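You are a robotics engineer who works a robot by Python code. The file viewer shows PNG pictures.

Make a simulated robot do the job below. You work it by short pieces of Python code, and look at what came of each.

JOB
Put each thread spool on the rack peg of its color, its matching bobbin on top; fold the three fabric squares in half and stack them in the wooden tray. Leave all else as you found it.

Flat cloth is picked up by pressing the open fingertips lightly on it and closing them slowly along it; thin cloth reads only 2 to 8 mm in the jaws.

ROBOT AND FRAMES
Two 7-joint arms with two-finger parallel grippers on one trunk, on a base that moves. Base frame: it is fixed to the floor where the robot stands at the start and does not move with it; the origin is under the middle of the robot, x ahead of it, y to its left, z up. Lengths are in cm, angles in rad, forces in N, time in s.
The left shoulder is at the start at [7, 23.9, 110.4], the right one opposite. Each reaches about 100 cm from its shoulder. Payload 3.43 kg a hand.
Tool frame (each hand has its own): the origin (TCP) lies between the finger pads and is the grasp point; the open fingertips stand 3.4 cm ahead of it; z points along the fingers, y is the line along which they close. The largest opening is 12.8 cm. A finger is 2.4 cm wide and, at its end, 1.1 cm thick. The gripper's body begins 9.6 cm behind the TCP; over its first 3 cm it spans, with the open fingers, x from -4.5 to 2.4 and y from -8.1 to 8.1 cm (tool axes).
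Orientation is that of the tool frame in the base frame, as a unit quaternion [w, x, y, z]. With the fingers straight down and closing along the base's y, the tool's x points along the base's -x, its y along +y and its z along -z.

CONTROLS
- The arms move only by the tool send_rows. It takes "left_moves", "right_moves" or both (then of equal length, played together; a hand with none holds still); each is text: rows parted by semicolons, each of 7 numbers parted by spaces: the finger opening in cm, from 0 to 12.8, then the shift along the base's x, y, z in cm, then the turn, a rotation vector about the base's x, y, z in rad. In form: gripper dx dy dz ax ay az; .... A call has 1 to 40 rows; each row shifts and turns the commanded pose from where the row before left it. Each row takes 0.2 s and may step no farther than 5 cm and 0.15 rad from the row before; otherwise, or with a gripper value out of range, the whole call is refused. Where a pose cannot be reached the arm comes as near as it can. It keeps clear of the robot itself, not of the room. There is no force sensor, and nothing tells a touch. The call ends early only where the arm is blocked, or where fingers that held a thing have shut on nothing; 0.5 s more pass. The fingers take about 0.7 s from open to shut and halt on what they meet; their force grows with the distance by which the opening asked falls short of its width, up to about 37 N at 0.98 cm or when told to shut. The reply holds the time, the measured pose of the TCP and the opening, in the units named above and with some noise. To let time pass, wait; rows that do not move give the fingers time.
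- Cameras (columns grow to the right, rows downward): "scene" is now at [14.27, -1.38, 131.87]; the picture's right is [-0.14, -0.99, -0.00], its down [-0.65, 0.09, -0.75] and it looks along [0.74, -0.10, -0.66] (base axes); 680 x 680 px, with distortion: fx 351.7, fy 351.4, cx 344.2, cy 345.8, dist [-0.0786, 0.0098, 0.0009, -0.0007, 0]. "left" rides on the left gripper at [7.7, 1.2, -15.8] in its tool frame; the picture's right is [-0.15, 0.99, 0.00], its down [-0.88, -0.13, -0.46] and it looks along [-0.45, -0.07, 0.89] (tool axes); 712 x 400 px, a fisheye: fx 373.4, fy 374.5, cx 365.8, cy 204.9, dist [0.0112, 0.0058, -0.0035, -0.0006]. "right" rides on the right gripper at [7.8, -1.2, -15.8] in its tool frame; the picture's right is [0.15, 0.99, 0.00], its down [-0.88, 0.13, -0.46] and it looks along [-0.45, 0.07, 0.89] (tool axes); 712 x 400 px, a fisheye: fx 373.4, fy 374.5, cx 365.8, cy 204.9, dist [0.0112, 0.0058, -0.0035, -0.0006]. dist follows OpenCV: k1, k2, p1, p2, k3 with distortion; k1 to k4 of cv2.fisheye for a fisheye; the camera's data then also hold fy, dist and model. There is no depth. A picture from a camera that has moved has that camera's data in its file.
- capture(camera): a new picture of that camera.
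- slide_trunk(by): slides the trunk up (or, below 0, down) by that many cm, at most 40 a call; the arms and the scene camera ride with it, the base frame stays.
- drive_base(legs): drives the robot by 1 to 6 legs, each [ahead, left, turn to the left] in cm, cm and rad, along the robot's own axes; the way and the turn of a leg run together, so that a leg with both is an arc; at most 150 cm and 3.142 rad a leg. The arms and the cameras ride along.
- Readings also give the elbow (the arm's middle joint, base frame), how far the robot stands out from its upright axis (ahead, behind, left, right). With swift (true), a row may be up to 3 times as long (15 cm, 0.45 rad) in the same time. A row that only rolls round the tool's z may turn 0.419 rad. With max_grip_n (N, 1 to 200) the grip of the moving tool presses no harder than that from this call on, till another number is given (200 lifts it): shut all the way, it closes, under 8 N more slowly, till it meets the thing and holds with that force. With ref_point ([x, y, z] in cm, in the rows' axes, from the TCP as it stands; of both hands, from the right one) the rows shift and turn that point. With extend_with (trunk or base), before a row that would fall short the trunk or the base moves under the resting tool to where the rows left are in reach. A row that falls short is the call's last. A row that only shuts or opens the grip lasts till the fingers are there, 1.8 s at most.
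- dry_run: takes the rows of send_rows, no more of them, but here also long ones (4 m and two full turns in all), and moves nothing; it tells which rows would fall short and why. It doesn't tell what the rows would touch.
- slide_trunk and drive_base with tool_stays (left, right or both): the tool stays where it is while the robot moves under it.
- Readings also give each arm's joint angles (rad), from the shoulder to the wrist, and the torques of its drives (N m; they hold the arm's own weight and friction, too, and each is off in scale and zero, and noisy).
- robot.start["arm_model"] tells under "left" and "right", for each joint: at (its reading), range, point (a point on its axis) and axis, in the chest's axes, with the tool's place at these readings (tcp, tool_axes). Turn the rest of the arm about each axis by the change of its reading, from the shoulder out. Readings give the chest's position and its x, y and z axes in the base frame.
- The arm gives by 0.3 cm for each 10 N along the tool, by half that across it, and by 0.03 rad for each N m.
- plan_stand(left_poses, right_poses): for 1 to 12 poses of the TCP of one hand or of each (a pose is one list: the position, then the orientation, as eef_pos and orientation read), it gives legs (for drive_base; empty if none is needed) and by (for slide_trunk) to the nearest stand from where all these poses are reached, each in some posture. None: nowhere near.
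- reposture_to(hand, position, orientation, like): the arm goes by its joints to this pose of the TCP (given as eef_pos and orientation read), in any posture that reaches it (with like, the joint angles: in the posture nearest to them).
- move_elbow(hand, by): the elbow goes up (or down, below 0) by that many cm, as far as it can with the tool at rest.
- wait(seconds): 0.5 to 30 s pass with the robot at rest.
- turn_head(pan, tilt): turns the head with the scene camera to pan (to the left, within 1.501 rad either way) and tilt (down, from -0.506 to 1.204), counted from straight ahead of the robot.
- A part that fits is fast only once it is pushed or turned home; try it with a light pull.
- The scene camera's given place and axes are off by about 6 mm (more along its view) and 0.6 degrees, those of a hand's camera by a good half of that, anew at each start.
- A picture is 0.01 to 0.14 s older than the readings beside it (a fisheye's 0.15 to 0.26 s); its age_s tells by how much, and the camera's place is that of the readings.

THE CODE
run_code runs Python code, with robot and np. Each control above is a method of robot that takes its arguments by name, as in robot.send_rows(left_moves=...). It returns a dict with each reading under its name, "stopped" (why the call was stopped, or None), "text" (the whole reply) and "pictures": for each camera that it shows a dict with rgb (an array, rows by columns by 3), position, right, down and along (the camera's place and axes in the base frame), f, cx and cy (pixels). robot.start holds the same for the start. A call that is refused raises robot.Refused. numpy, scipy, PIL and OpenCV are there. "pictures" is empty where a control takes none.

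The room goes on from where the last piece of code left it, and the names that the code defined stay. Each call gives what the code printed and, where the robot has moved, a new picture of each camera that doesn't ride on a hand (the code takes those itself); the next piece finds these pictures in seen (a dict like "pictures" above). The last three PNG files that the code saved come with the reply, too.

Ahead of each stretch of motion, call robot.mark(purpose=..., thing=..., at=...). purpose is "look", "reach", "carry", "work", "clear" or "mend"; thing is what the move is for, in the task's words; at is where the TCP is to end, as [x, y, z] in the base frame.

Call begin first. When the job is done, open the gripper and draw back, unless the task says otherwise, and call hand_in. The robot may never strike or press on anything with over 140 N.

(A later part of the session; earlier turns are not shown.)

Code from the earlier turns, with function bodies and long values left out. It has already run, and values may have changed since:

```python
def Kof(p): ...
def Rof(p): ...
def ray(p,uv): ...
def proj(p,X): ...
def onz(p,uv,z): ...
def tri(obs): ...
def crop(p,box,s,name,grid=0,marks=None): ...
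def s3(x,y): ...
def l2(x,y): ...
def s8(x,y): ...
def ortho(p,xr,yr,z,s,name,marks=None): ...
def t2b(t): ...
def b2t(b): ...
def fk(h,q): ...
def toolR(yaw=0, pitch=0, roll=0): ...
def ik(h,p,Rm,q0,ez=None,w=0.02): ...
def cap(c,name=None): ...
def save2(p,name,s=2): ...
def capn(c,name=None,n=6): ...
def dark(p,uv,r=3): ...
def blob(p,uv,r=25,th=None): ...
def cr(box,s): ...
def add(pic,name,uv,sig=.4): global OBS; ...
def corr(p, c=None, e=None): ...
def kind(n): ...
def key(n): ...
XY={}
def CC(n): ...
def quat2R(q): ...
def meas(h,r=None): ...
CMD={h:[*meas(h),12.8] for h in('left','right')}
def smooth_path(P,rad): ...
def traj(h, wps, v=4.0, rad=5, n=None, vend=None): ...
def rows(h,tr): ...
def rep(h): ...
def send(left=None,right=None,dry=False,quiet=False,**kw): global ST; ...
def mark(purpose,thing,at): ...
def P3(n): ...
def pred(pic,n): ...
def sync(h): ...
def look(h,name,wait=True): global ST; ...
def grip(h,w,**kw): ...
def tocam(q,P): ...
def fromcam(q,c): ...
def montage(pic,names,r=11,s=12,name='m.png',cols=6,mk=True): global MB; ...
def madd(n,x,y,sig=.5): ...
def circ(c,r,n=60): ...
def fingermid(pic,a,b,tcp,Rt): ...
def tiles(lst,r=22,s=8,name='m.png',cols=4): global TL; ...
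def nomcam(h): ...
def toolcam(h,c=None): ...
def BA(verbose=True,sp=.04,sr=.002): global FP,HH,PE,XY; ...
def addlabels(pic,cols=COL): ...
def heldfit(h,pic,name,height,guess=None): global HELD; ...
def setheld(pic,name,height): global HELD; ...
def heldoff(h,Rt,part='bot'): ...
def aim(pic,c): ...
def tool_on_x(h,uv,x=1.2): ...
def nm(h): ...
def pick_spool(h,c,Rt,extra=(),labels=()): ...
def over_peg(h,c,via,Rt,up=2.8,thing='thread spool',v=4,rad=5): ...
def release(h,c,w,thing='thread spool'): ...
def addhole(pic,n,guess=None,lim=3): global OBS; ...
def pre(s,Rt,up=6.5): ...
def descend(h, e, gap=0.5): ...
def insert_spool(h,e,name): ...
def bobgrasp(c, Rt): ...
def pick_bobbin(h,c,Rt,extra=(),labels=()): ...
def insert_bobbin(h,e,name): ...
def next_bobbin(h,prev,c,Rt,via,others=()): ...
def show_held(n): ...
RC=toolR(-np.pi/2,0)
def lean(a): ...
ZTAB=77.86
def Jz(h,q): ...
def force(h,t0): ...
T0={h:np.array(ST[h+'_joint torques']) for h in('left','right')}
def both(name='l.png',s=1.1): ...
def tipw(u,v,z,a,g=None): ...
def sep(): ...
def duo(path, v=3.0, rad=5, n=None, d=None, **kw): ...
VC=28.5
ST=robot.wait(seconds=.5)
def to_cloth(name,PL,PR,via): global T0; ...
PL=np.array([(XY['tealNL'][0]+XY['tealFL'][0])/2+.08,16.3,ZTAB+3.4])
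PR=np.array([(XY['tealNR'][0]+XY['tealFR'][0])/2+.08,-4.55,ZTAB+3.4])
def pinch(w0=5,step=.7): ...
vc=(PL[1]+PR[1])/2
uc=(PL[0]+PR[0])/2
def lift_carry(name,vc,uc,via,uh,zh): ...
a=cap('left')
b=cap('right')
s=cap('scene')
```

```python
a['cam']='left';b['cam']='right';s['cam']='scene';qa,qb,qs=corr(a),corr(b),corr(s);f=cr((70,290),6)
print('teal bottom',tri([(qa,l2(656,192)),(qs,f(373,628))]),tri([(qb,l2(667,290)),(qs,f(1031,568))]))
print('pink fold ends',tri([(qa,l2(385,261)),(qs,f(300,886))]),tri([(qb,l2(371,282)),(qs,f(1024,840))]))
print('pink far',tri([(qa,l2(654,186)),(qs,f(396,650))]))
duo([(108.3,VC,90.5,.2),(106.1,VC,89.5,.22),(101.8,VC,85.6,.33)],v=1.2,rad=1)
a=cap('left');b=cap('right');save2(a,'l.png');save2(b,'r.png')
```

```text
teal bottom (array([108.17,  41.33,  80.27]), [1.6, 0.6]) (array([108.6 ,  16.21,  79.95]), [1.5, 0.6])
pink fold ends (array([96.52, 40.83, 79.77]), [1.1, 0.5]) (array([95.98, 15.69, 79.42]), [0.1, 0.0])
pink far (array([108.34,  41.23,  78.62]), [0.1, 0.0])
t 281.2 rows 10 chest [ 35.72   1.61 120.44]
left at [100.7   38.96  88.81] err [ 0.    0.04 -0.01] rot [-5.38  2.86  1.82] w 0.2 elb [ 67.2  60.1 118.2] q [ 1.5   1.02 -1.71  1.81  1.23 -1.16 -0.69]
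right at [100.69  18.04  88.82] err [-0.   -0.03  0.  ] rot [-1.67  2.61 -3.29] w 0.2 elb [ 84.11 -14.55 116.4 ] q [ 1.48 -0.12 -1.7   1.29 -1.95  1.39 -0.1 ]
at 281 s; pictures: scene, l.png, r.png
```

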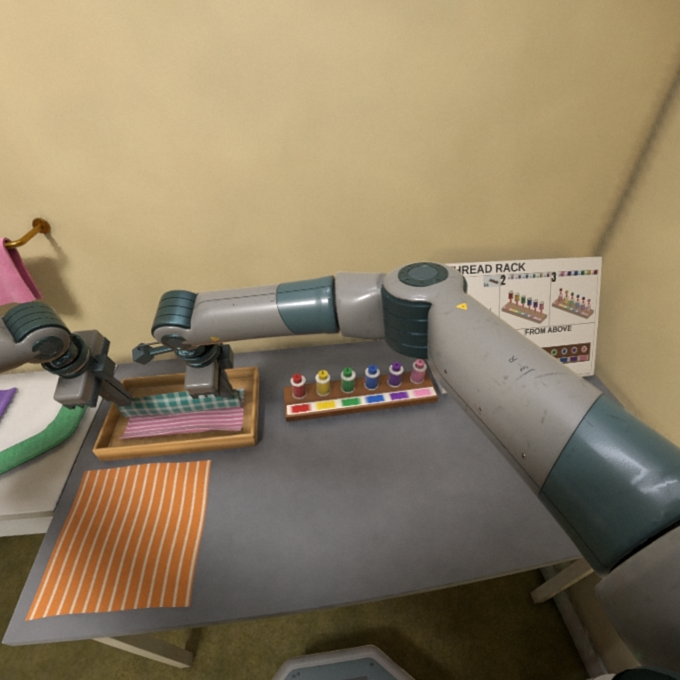

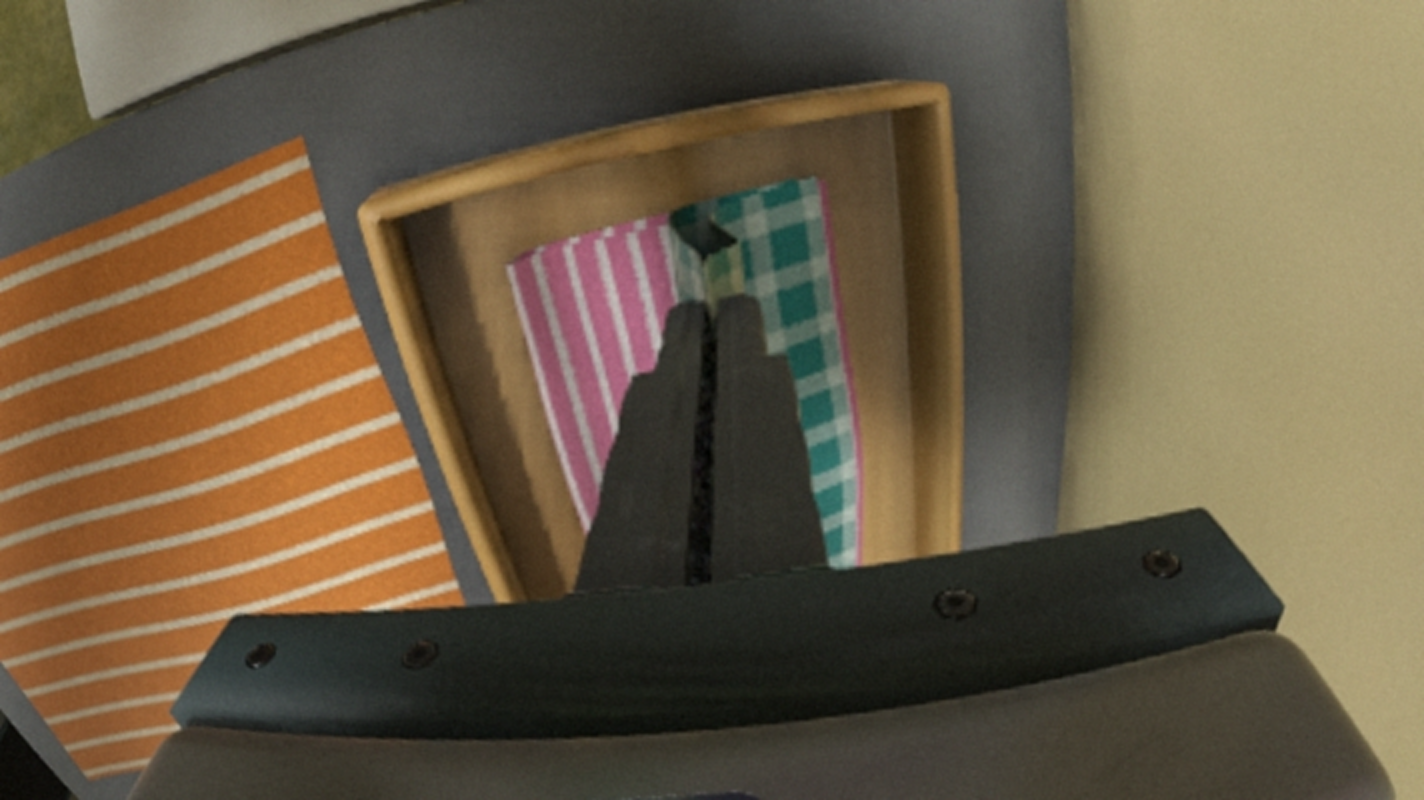

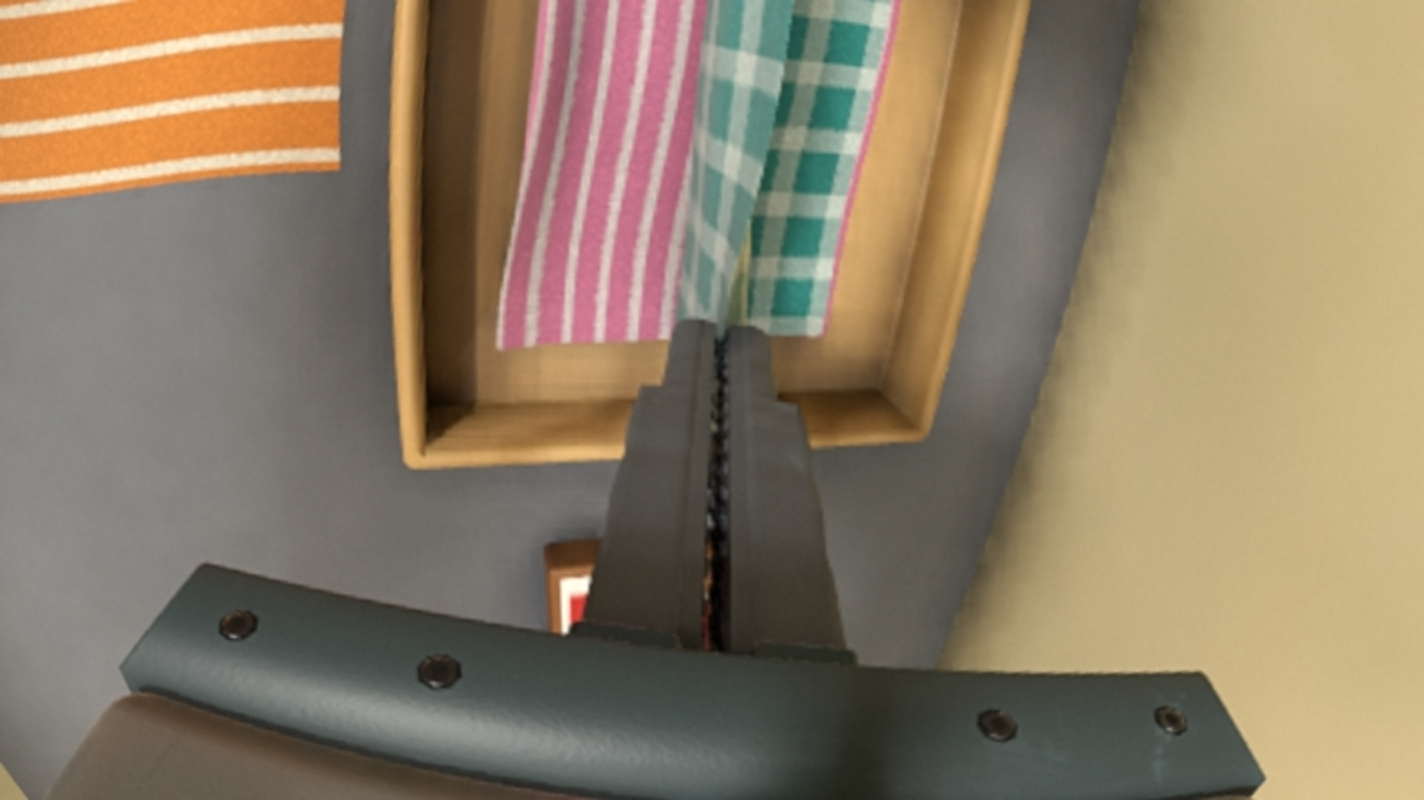

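```python
duo([(99.3,VC,83.0,.45),(97.75,VC,81.05,.5)],v=1.2,rad=1.5)
mark('clear','teal fabric square',tipw(94,VC+10.45,88,.35)[0])
duo([(97.5,VC,81.0,.5,2.2)],n=4,quiet=True)
duo([(95.8,VC,84.1,.5,2.2),(93.5,VC+.5,88,.35,3)],v=1.6,rad=2)
a=cap('left');b=cap('right');save2(a,'l.png');save2(b,'r.png')
```

```text
t 283.5 rows 8 chest [ 35.67   1.61 120.43]
left at [96.11 38.95 84.07] err [-0.01  0.02  0.04] rot [-5.72  1.83  2.31] w 0.2 elb [ 62.9  62.6 115.7] q [ 1.37  1.13 -1.76  2.02  0.85 -1.01 -0.43]
right at [96.05 18.02 84.07] err [-0.07 -0.06  0.04] rot [-3.19  3.38 -1.51] w 0.2 elb [ 83.87 -14.82 113.7 ] q [ 1.43 -0.11 -1.83  1.51 -2.21  1.4   0.19]
t 287.6 rows 8 chest [ 35.67   1.6  120.43]
left at [92.34 39.43 91.2 ] err [0.   0.01 0.01] rot [0.79 3.8  0.19] w 2.96 elb [ 61.24  63.74 119.  ] q [ 1.52  1.19 -1.7   2.1   1.16 -1.22 -0.57]
right at [92.33 18.54 91.23] err [-0.01 -0.03  0.04] rot [-0.7   2.51 -0.08] w 2.8 elb [ 84.42 -15.2  117.7 ] q [ 1.51 -0.1  -1.69  1.58 -1.98  1.5   0.15]
at 288 s; pictures: scene, l.png, r.png
```

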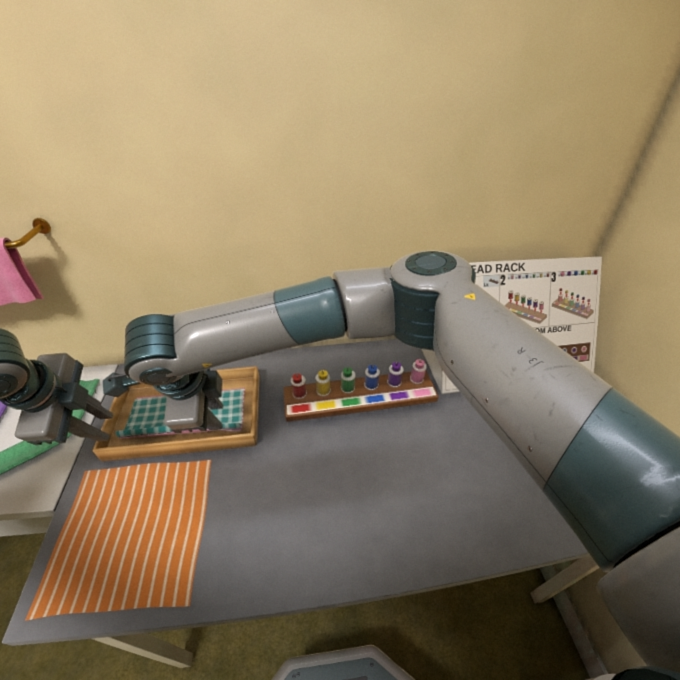

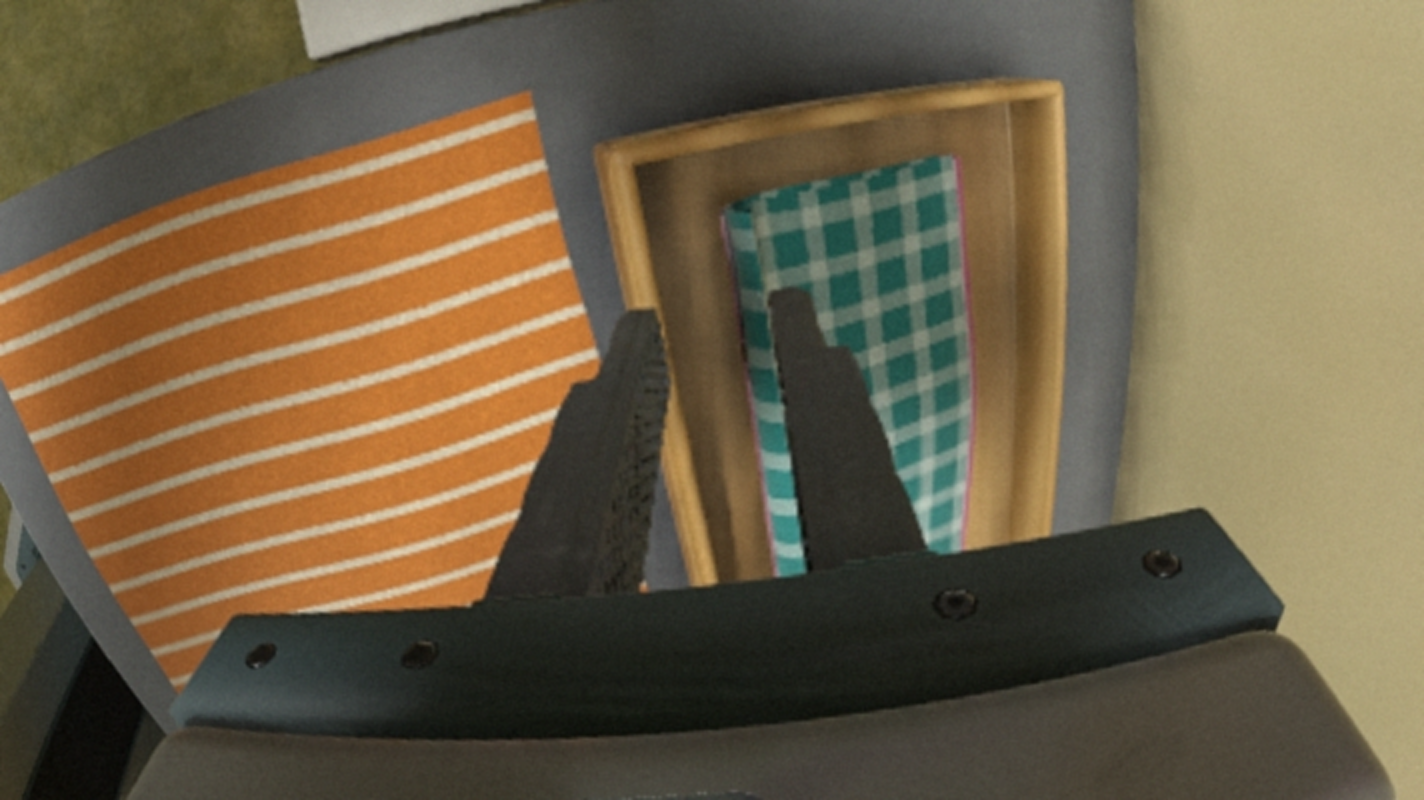

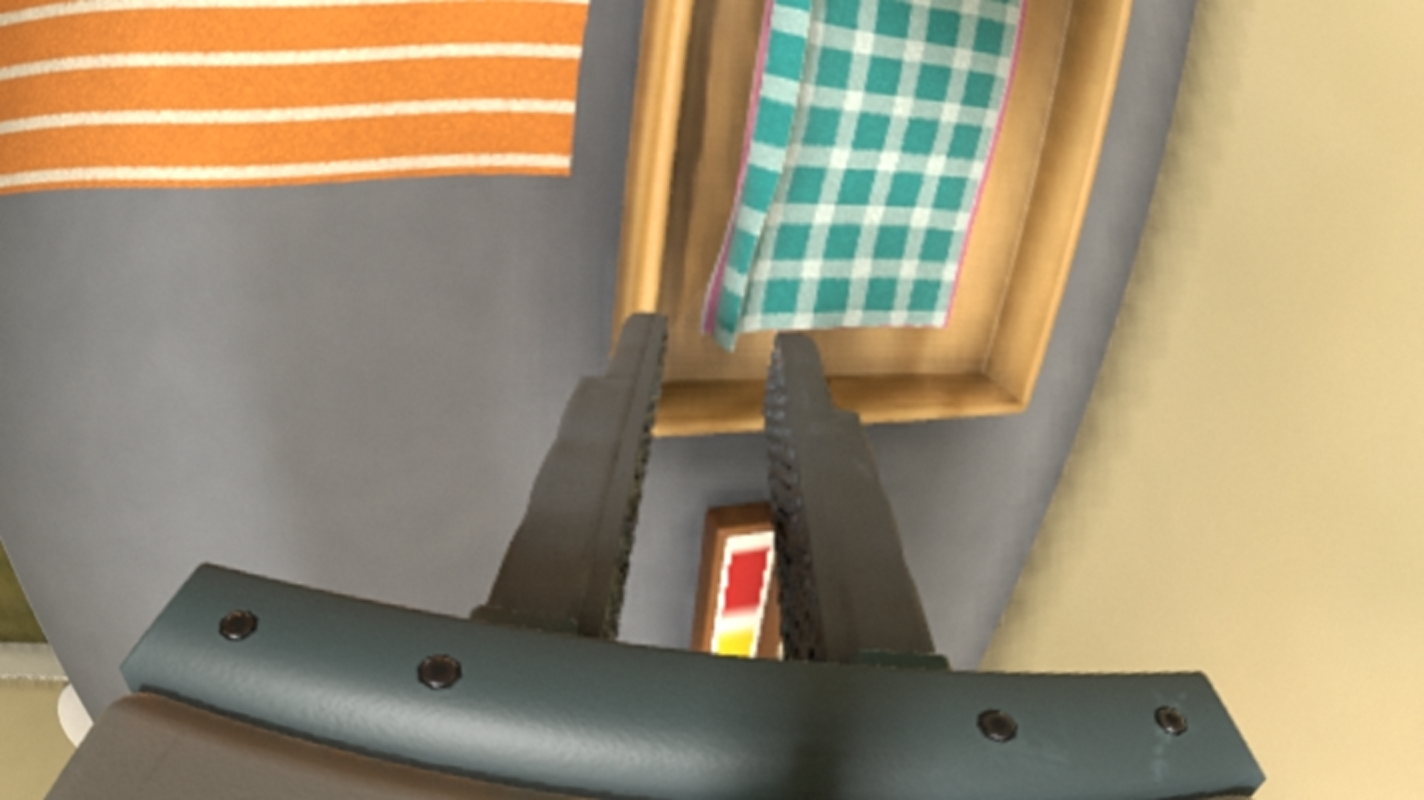

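```python
ST=robot.wait(seconds=1)
a=capn('left','LT');b=capn('right','RT');s=capn('scene','STT')
crop(a,(340,65,500,185),8,'l.png',grid=10);crop(b,(330,80,500,200),8,'r.png',grid=10);crop(s,(95,370,265,460),8,'s.png',grid=10)
```

```text
at 289 s; pictures: scene, l.png, r.png, s.png
```

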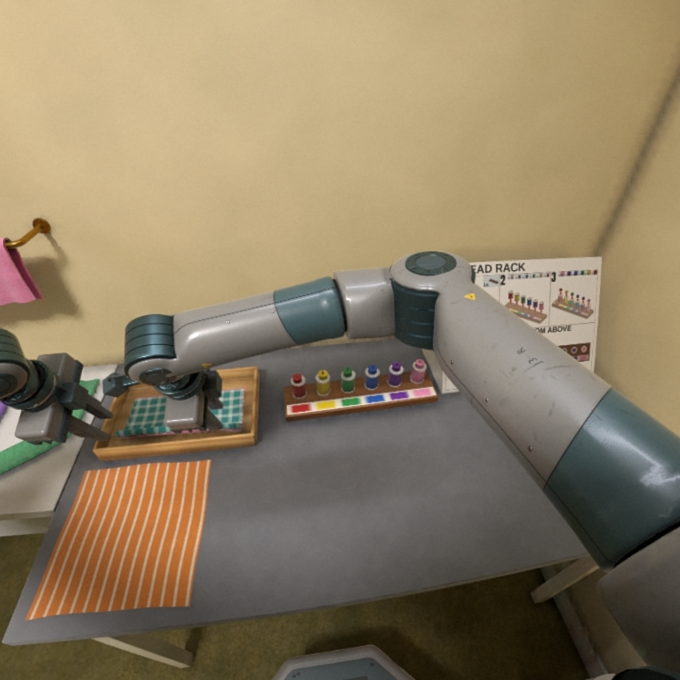

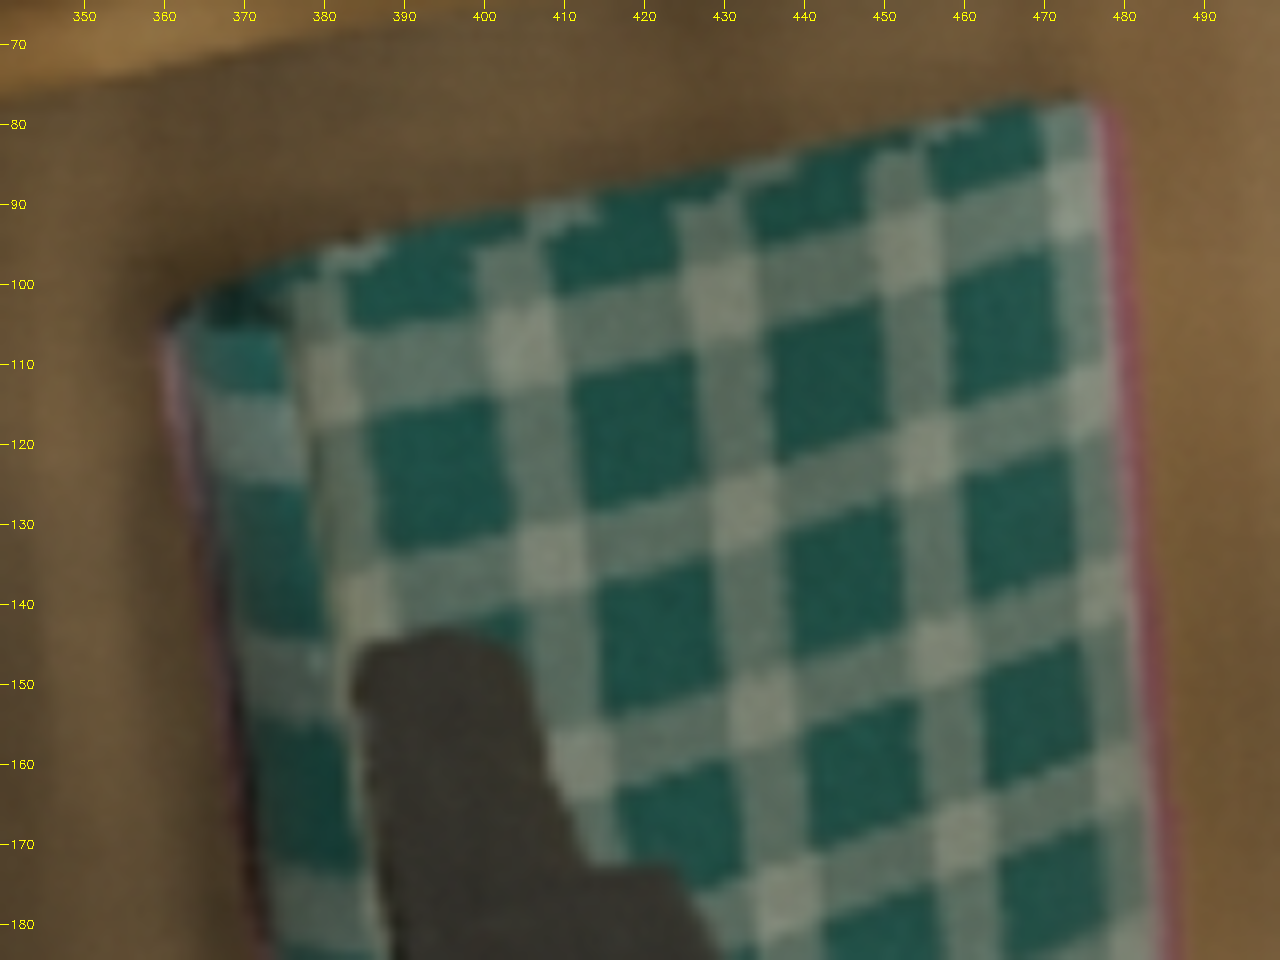

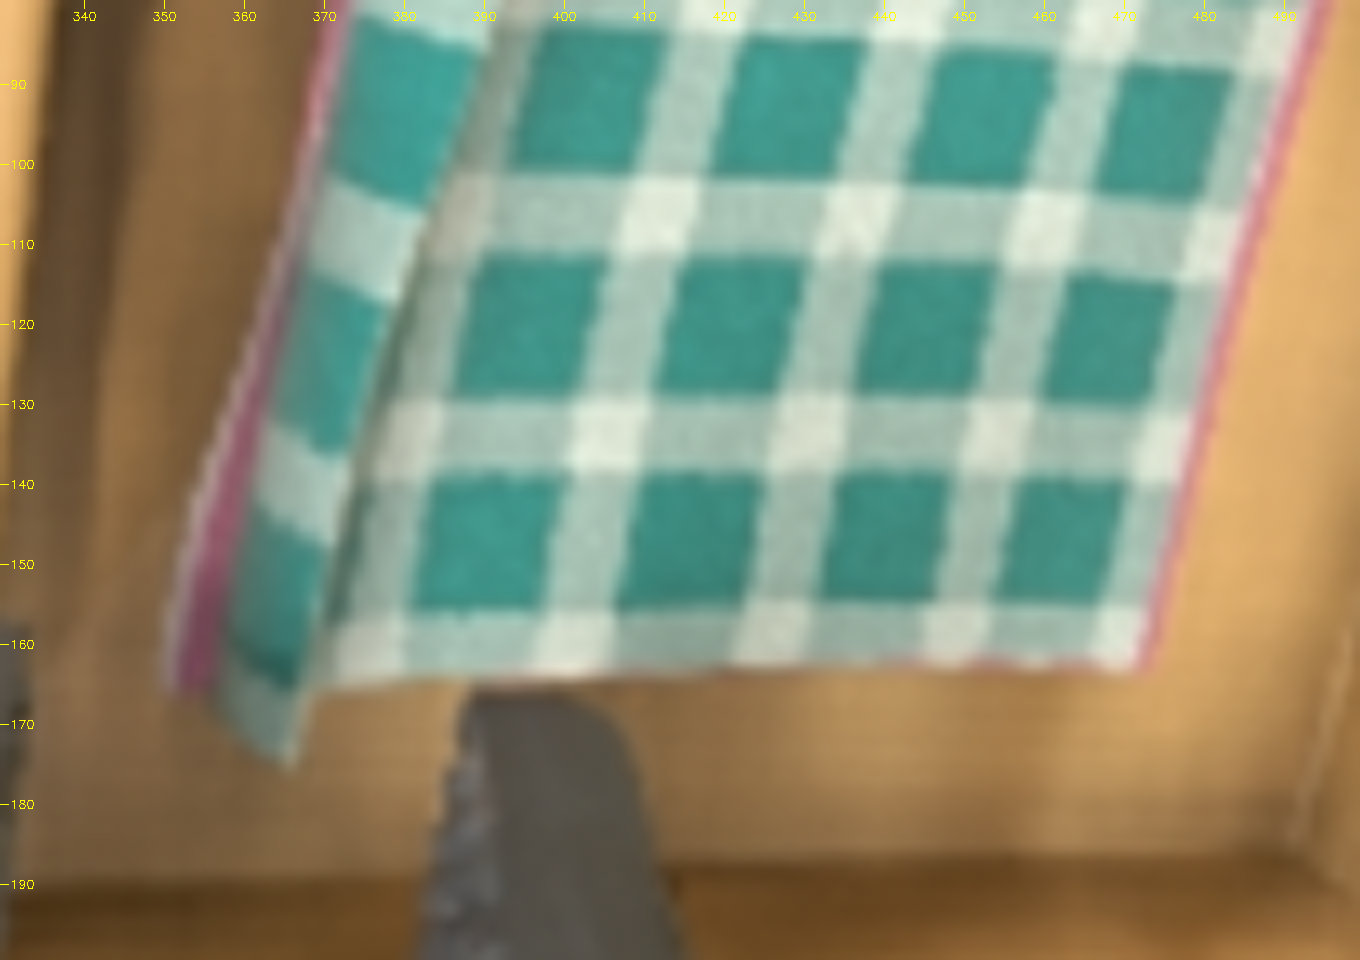

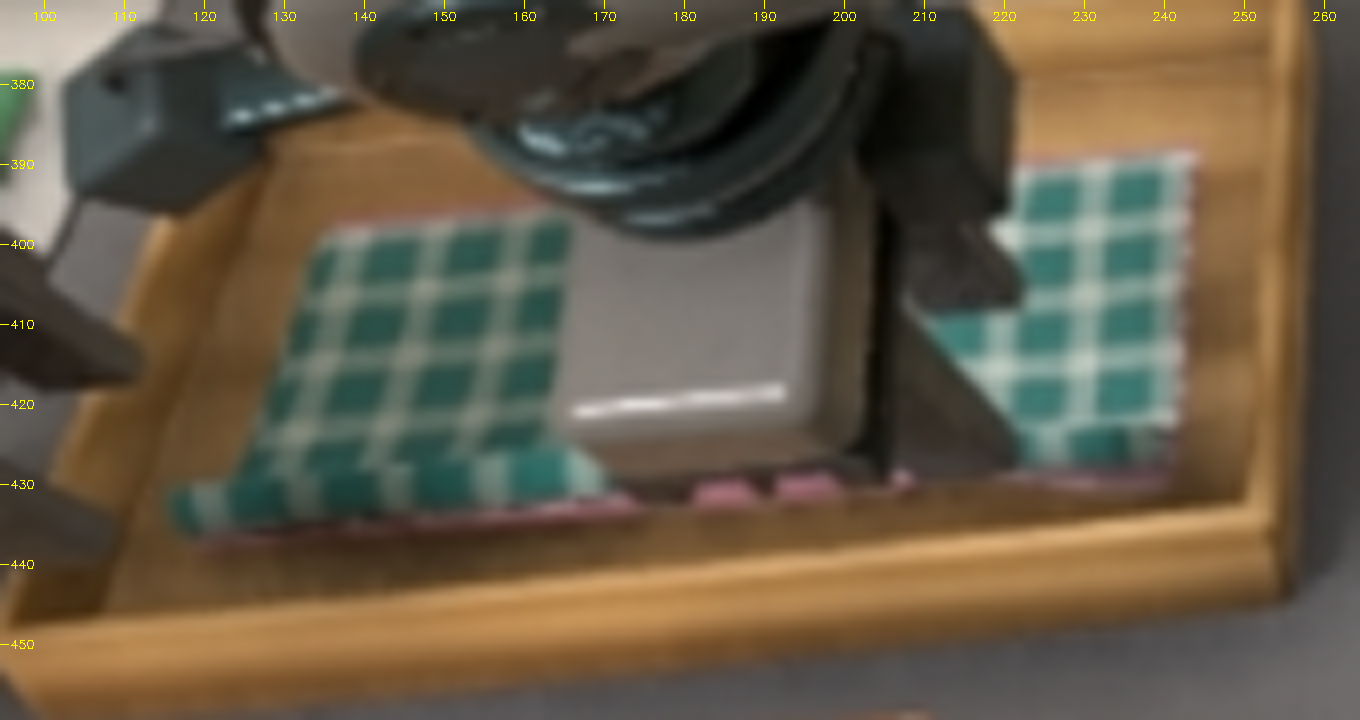

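```python
qa,qb,qs=corr(a),corr(b),corr(s)
print('crest L',tri([(qa,(374.5,105.5)),(qs,(116,431))]))
print('crest R',tri([(qb,(366,175)),(qs,(240,423))]))
def onv(q,uv,v):
    d=ray(q,uv)[0];return q['position']+d*(v-q['position'][1])/d[1]
for uv in[(366,175),(356.5,166),(370,165.5),(380,164.5),(400,164),(425,163),(471,162.5),(351,166)]: print(uv,onv(qb,uv,15.85))
for uv in[(374.5,105.5),(364,102),(376,99),(383,95),(408,90),(400,96),(476,77),(360,106)]: print(uv,onv(qa,uv,41.1))
```

```text
crest L (array([97.17, 41.13, 81.37]), [0.2, 0.1])
crest R (array([96.96, 15.62, 80.63]), [0.8, 0.3])
(366, 175) [96.77 15.85 81.23]
(356.5, 166) [96.59 15.85 79.47]
(370, 165.5) [97.8  15.85 79.36]
(380, 164.5) [98.77 15.85 79.13]
(400, 164) [100.7   15.85  78.98]
(425, 163) [103.35  15.85  78.66]
(471, 162.5) [108.8   15.85  78.26]
(351, 166) [96.12 15.85 79.47]
(374.5, 105.5) [97.23 41.1  81.25]
(364, 102) [97.1  41.1  79.31]
(376, 99) [98.18 41.1  79.14]
(383, 95) [99.2  41.1  78.16]
(408, 90) [101.52  41.1   78.13]
(400, 96) [99.97 41.1  79.83]
(476, 77) [109.03  41.1   77.56]
(360, 106) [96.39 41.1  80.39]
at 289 s; pictures: none, as the robot has not moved
```

```python
mark('mend','teal fabric square',tipw(95.7,VC+9.5,80.5,.15)[0])
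sync('left');sync('right')
duo([(99.8,VC,84,.2,.3),(99.6,VC,80.6,.15,.3)],v=2.2,rad=2,d=19,quiet=True)
duo([(95.7,VC,80.5,.15,.3)],v=.8,d=19)
a=cap('left');b=cap('right');save2(a,'l.png');save2(b,'r.png')
```

```text
t 293.3 rows 7 chest [ 35.71   1.61 120.54]
left at [95.21 37.93 83.8 ] err [ 0.02 -0.07 -0.06] rot [-0.03  3.96  1.15] w 0.24 elb [ 67.47  59.86 116.9 ] q [ 1.45  1.01 -1.76  1.83  1.31 -1.21 -0.68]
right at [95.24 18.97 83.82] err [ 0.05 -0.03 -0.04] rot [-1.44  2.53 -0.27] w 0.8 elb [ 83.42 -13.65 112.7 ] q [ 1.39 -0.14 -1.69  1.28 -1.87  1.41 -0.12]
at 293 s; pictures: scene, l.png, r.png
```

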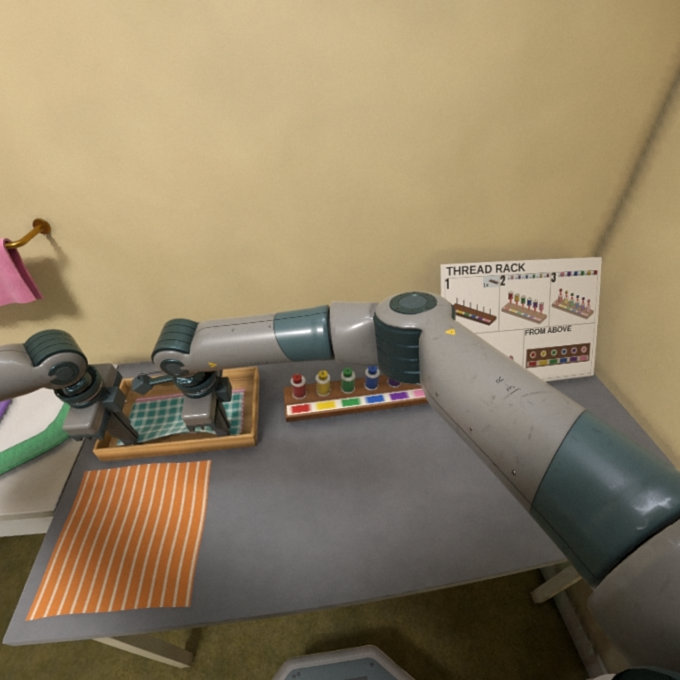

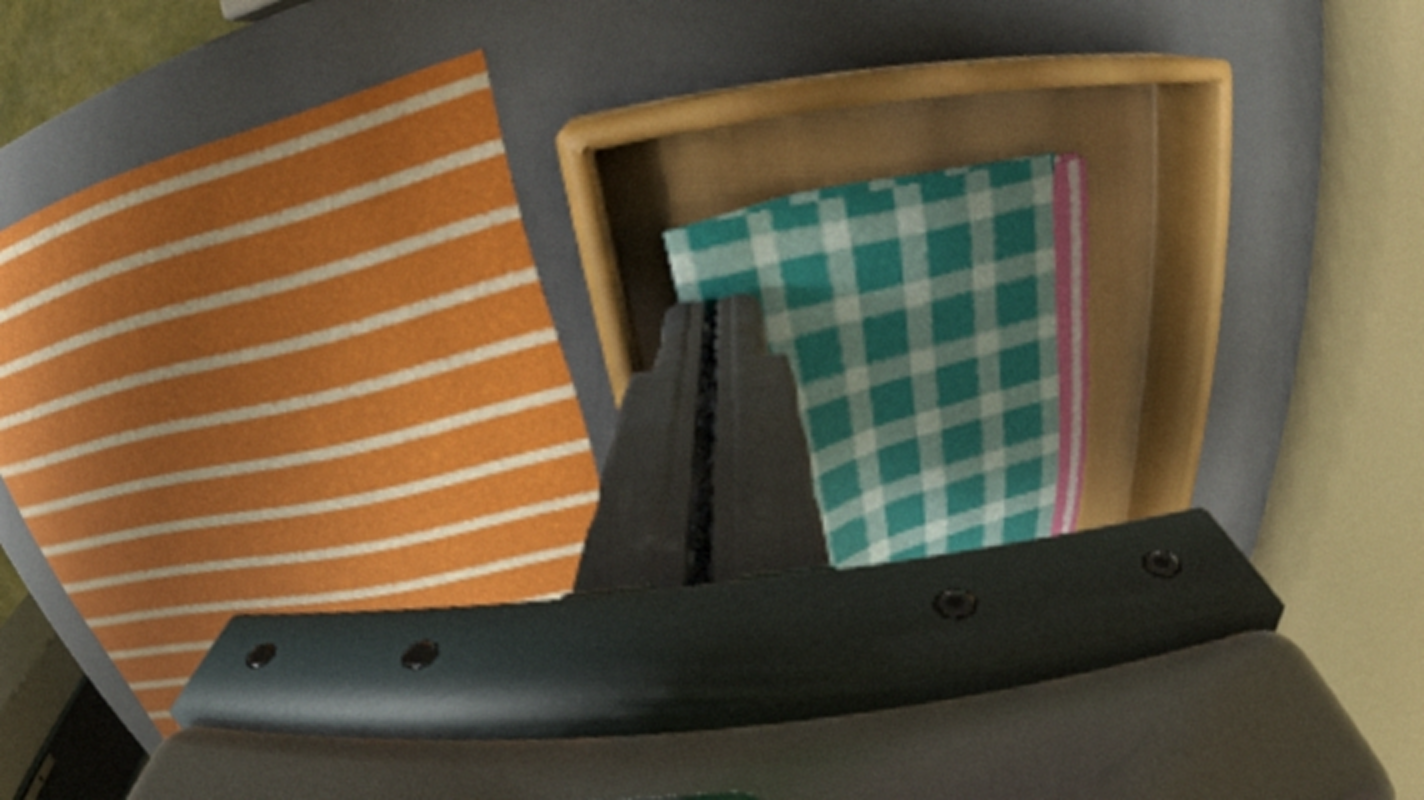

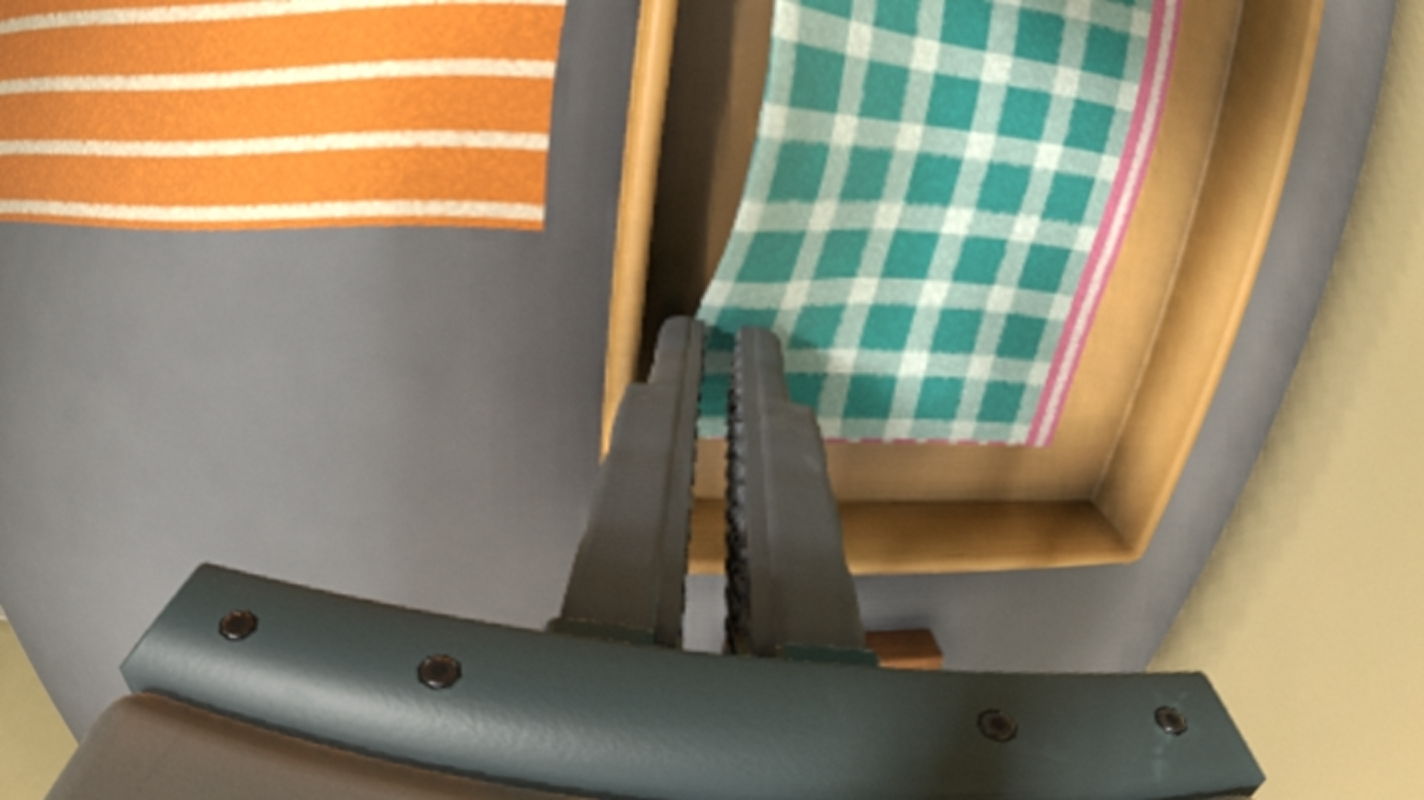

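```python
mark('clear','teal fabric square',tipw(92,VC+11,87,.1)[0])
duo([(95.7,VC,84,.15,.9),(92,VC+1.5,87,.1,3)],v=2,rad=2,d=19.4)
ST=robot.wait(seconds=.5)
a=capn('left','LT2');b=capn('right','RT2');s=capn('scene','ST2')
save2(a,'l.png');save2(b,'r.png');crop(s,(95,370,265,460),8,'s.png',grid=10)
```

```text
t 295.3 rows 7 chest [ 35.7    1.61 120.54]
left at [91.67 39.65 90.3 ] err [ 0.01 -0.05 -0.08] rot [-5.29  2.49  2.2 ] w 2.84 elb [ 64.25  62.12 119.4 ] q [ 1.54  1.11 -1.71  1.94  1.42 -1.35 -0.72]
right at [91.64 20.27 90.37] err [-0.02 -0.03 -0.01] rot [-5.48 -0.33  2.2 ] w 3.12 elb [ 83.87 -13.31 116.3 ] q [ 1.47 -0.14 -1.62  1.37 -1.76  1.51 -0.04]
at 296 s; pictures: scene, l.png, r.png, s.png
```

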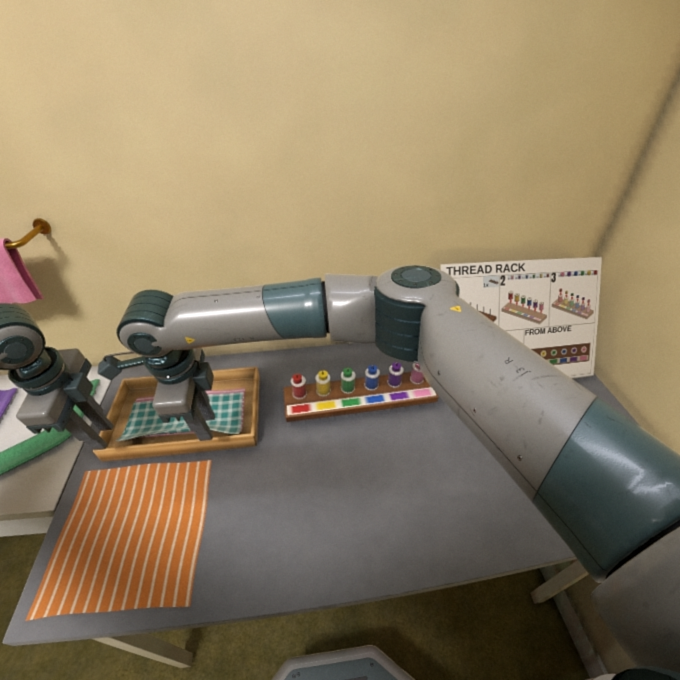

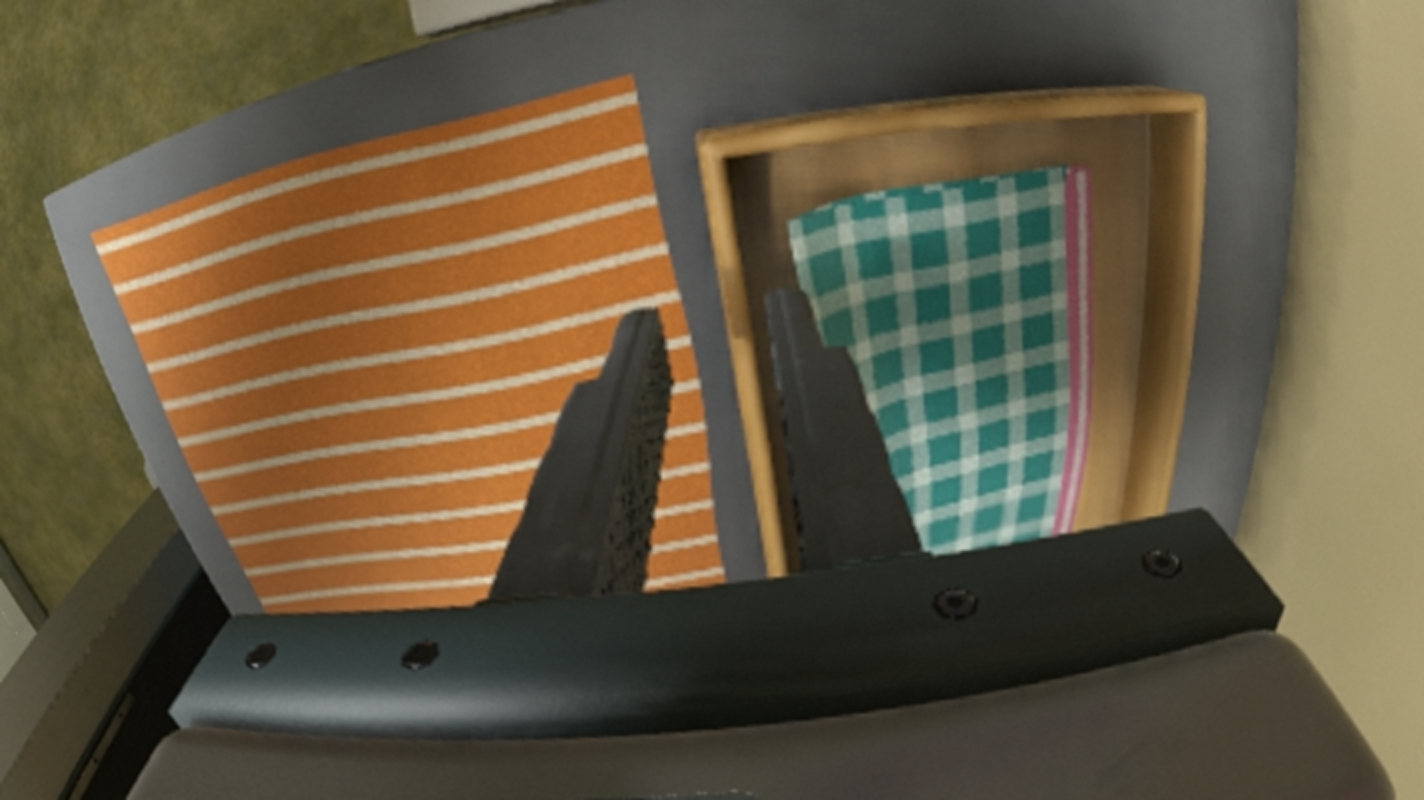

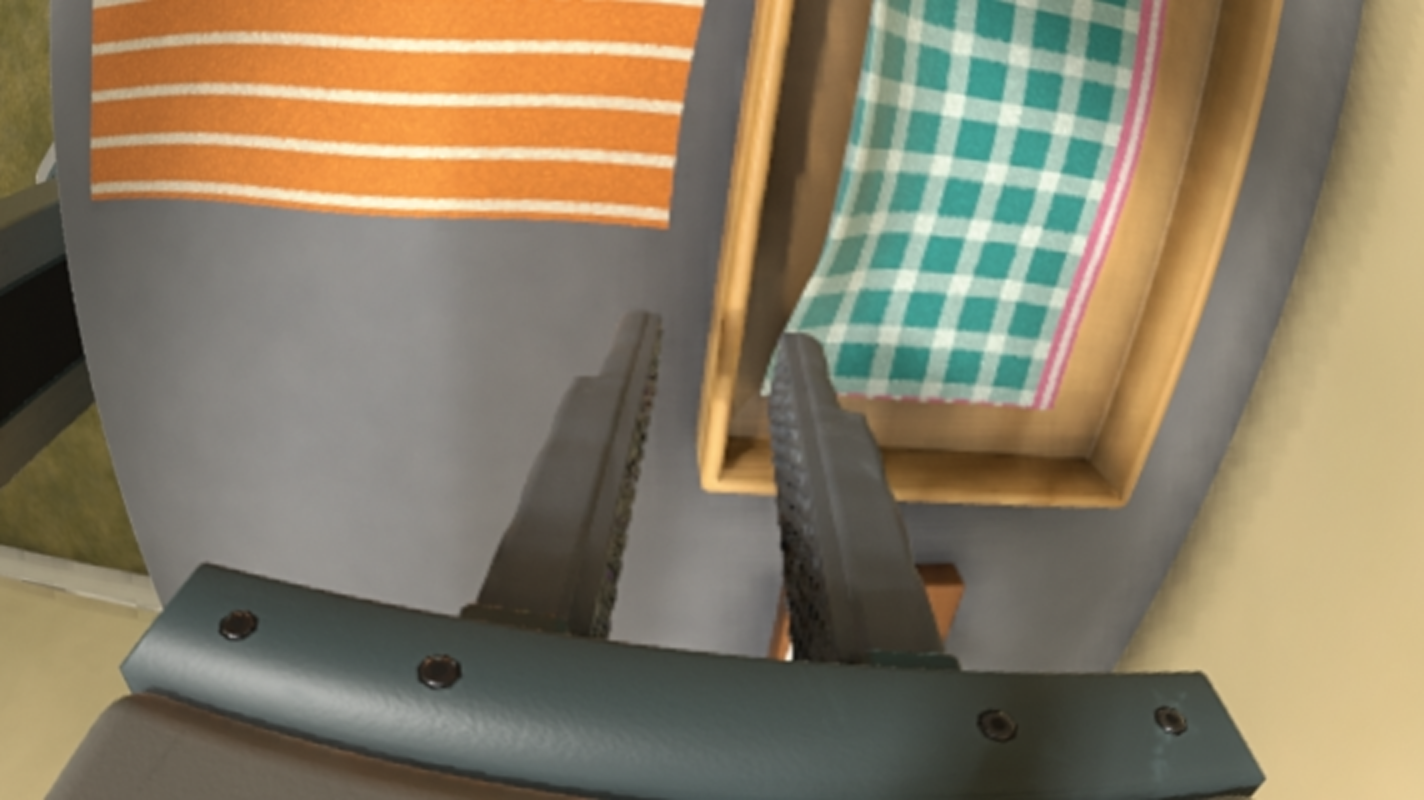

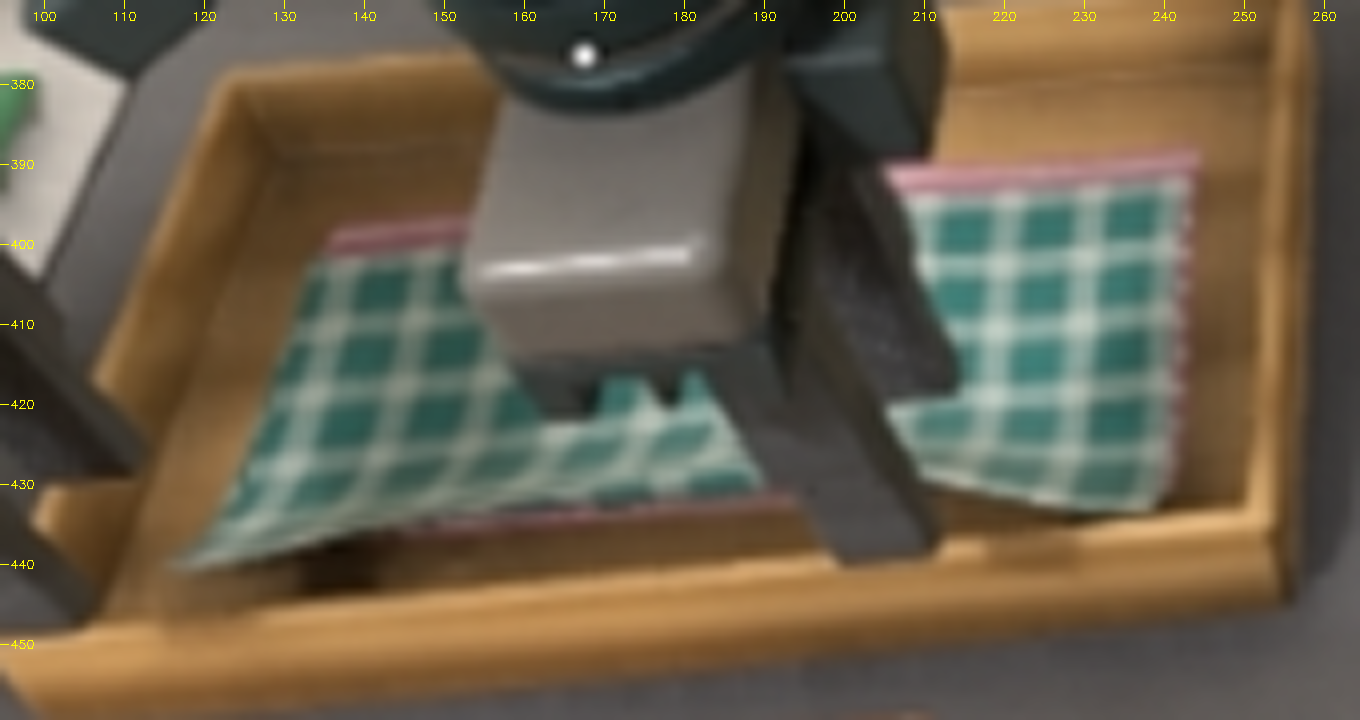

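```python
qa,qb,qs=corr(a),corr(b),corr(s)
print('teal fold L',tri([(qa,l2(788,222)),(qs,(116,440.5))]),'R',tri([(qb,l2(762,393)),(qs,(238,433))]))
cl=onz(qa,[l2(92,233),l2(634,74)],78.0);cr_=onz(qb,[l2(91,198),l2(669,229)],78.0);print(cl,cr_)
PL=np.array([(cl[0,0]+cl[1,0]+XY['orNL'][0]+XY['orFL'][0])/4+.1,44.45,ZTAB+3.4]);PR=np.array([(cr_[0,0]+cr_[1,0]+XY['orNR'][0]+XY['orFR'][0])/4+.1,23.6,ZTAB+3.4]);print(PL,PR)
to_cloth('orange fabric square',PL,PR,[2,-.5,6])
a=cap('left');b=cap('right');save2(a,'l.png');save2(b,'r.png')
```

```text
teal fold L (array([95.26, 40.92, 80.67]), [1.3, 0.5]) R (array([94.9 , 16.05, 80.  ]), [0.5, 0.2])
[[65.27 46.99 78.  ]
 [90.68 46.88 78.  ]] [[65.01 21.79 78.  ]
 [90.67 21.58 78.  ]]
[77.97 44.45 81.26] [77.9  23.6  81.26]
11 rows: every row is in reach
t 298.4 rows 11 chest [ 35.51   1.62 120.43]
left at [77.96 44.44 81.5 ] err [-0.01 -0.01  0.22] rot [1.51 1.32 2.28] w 5.04 elb [ 55.01  66.2  117.3 ] q [ 1.39  1.33 -1.83  2.15  1.28 -1.24 -0.7 ]
right at [77.86 23.57 81.52] err [-0.04 -0.03  0.24] rot [-4.14  1.7  -0.55] w 5.04 elb [ 81.6   -9.97 109.1 ] q [ 1.3  -0.23 -1.71  1.53 -1.83  1.48  0.21]
at 298 s; pictures: scene, l.png, r.png
```

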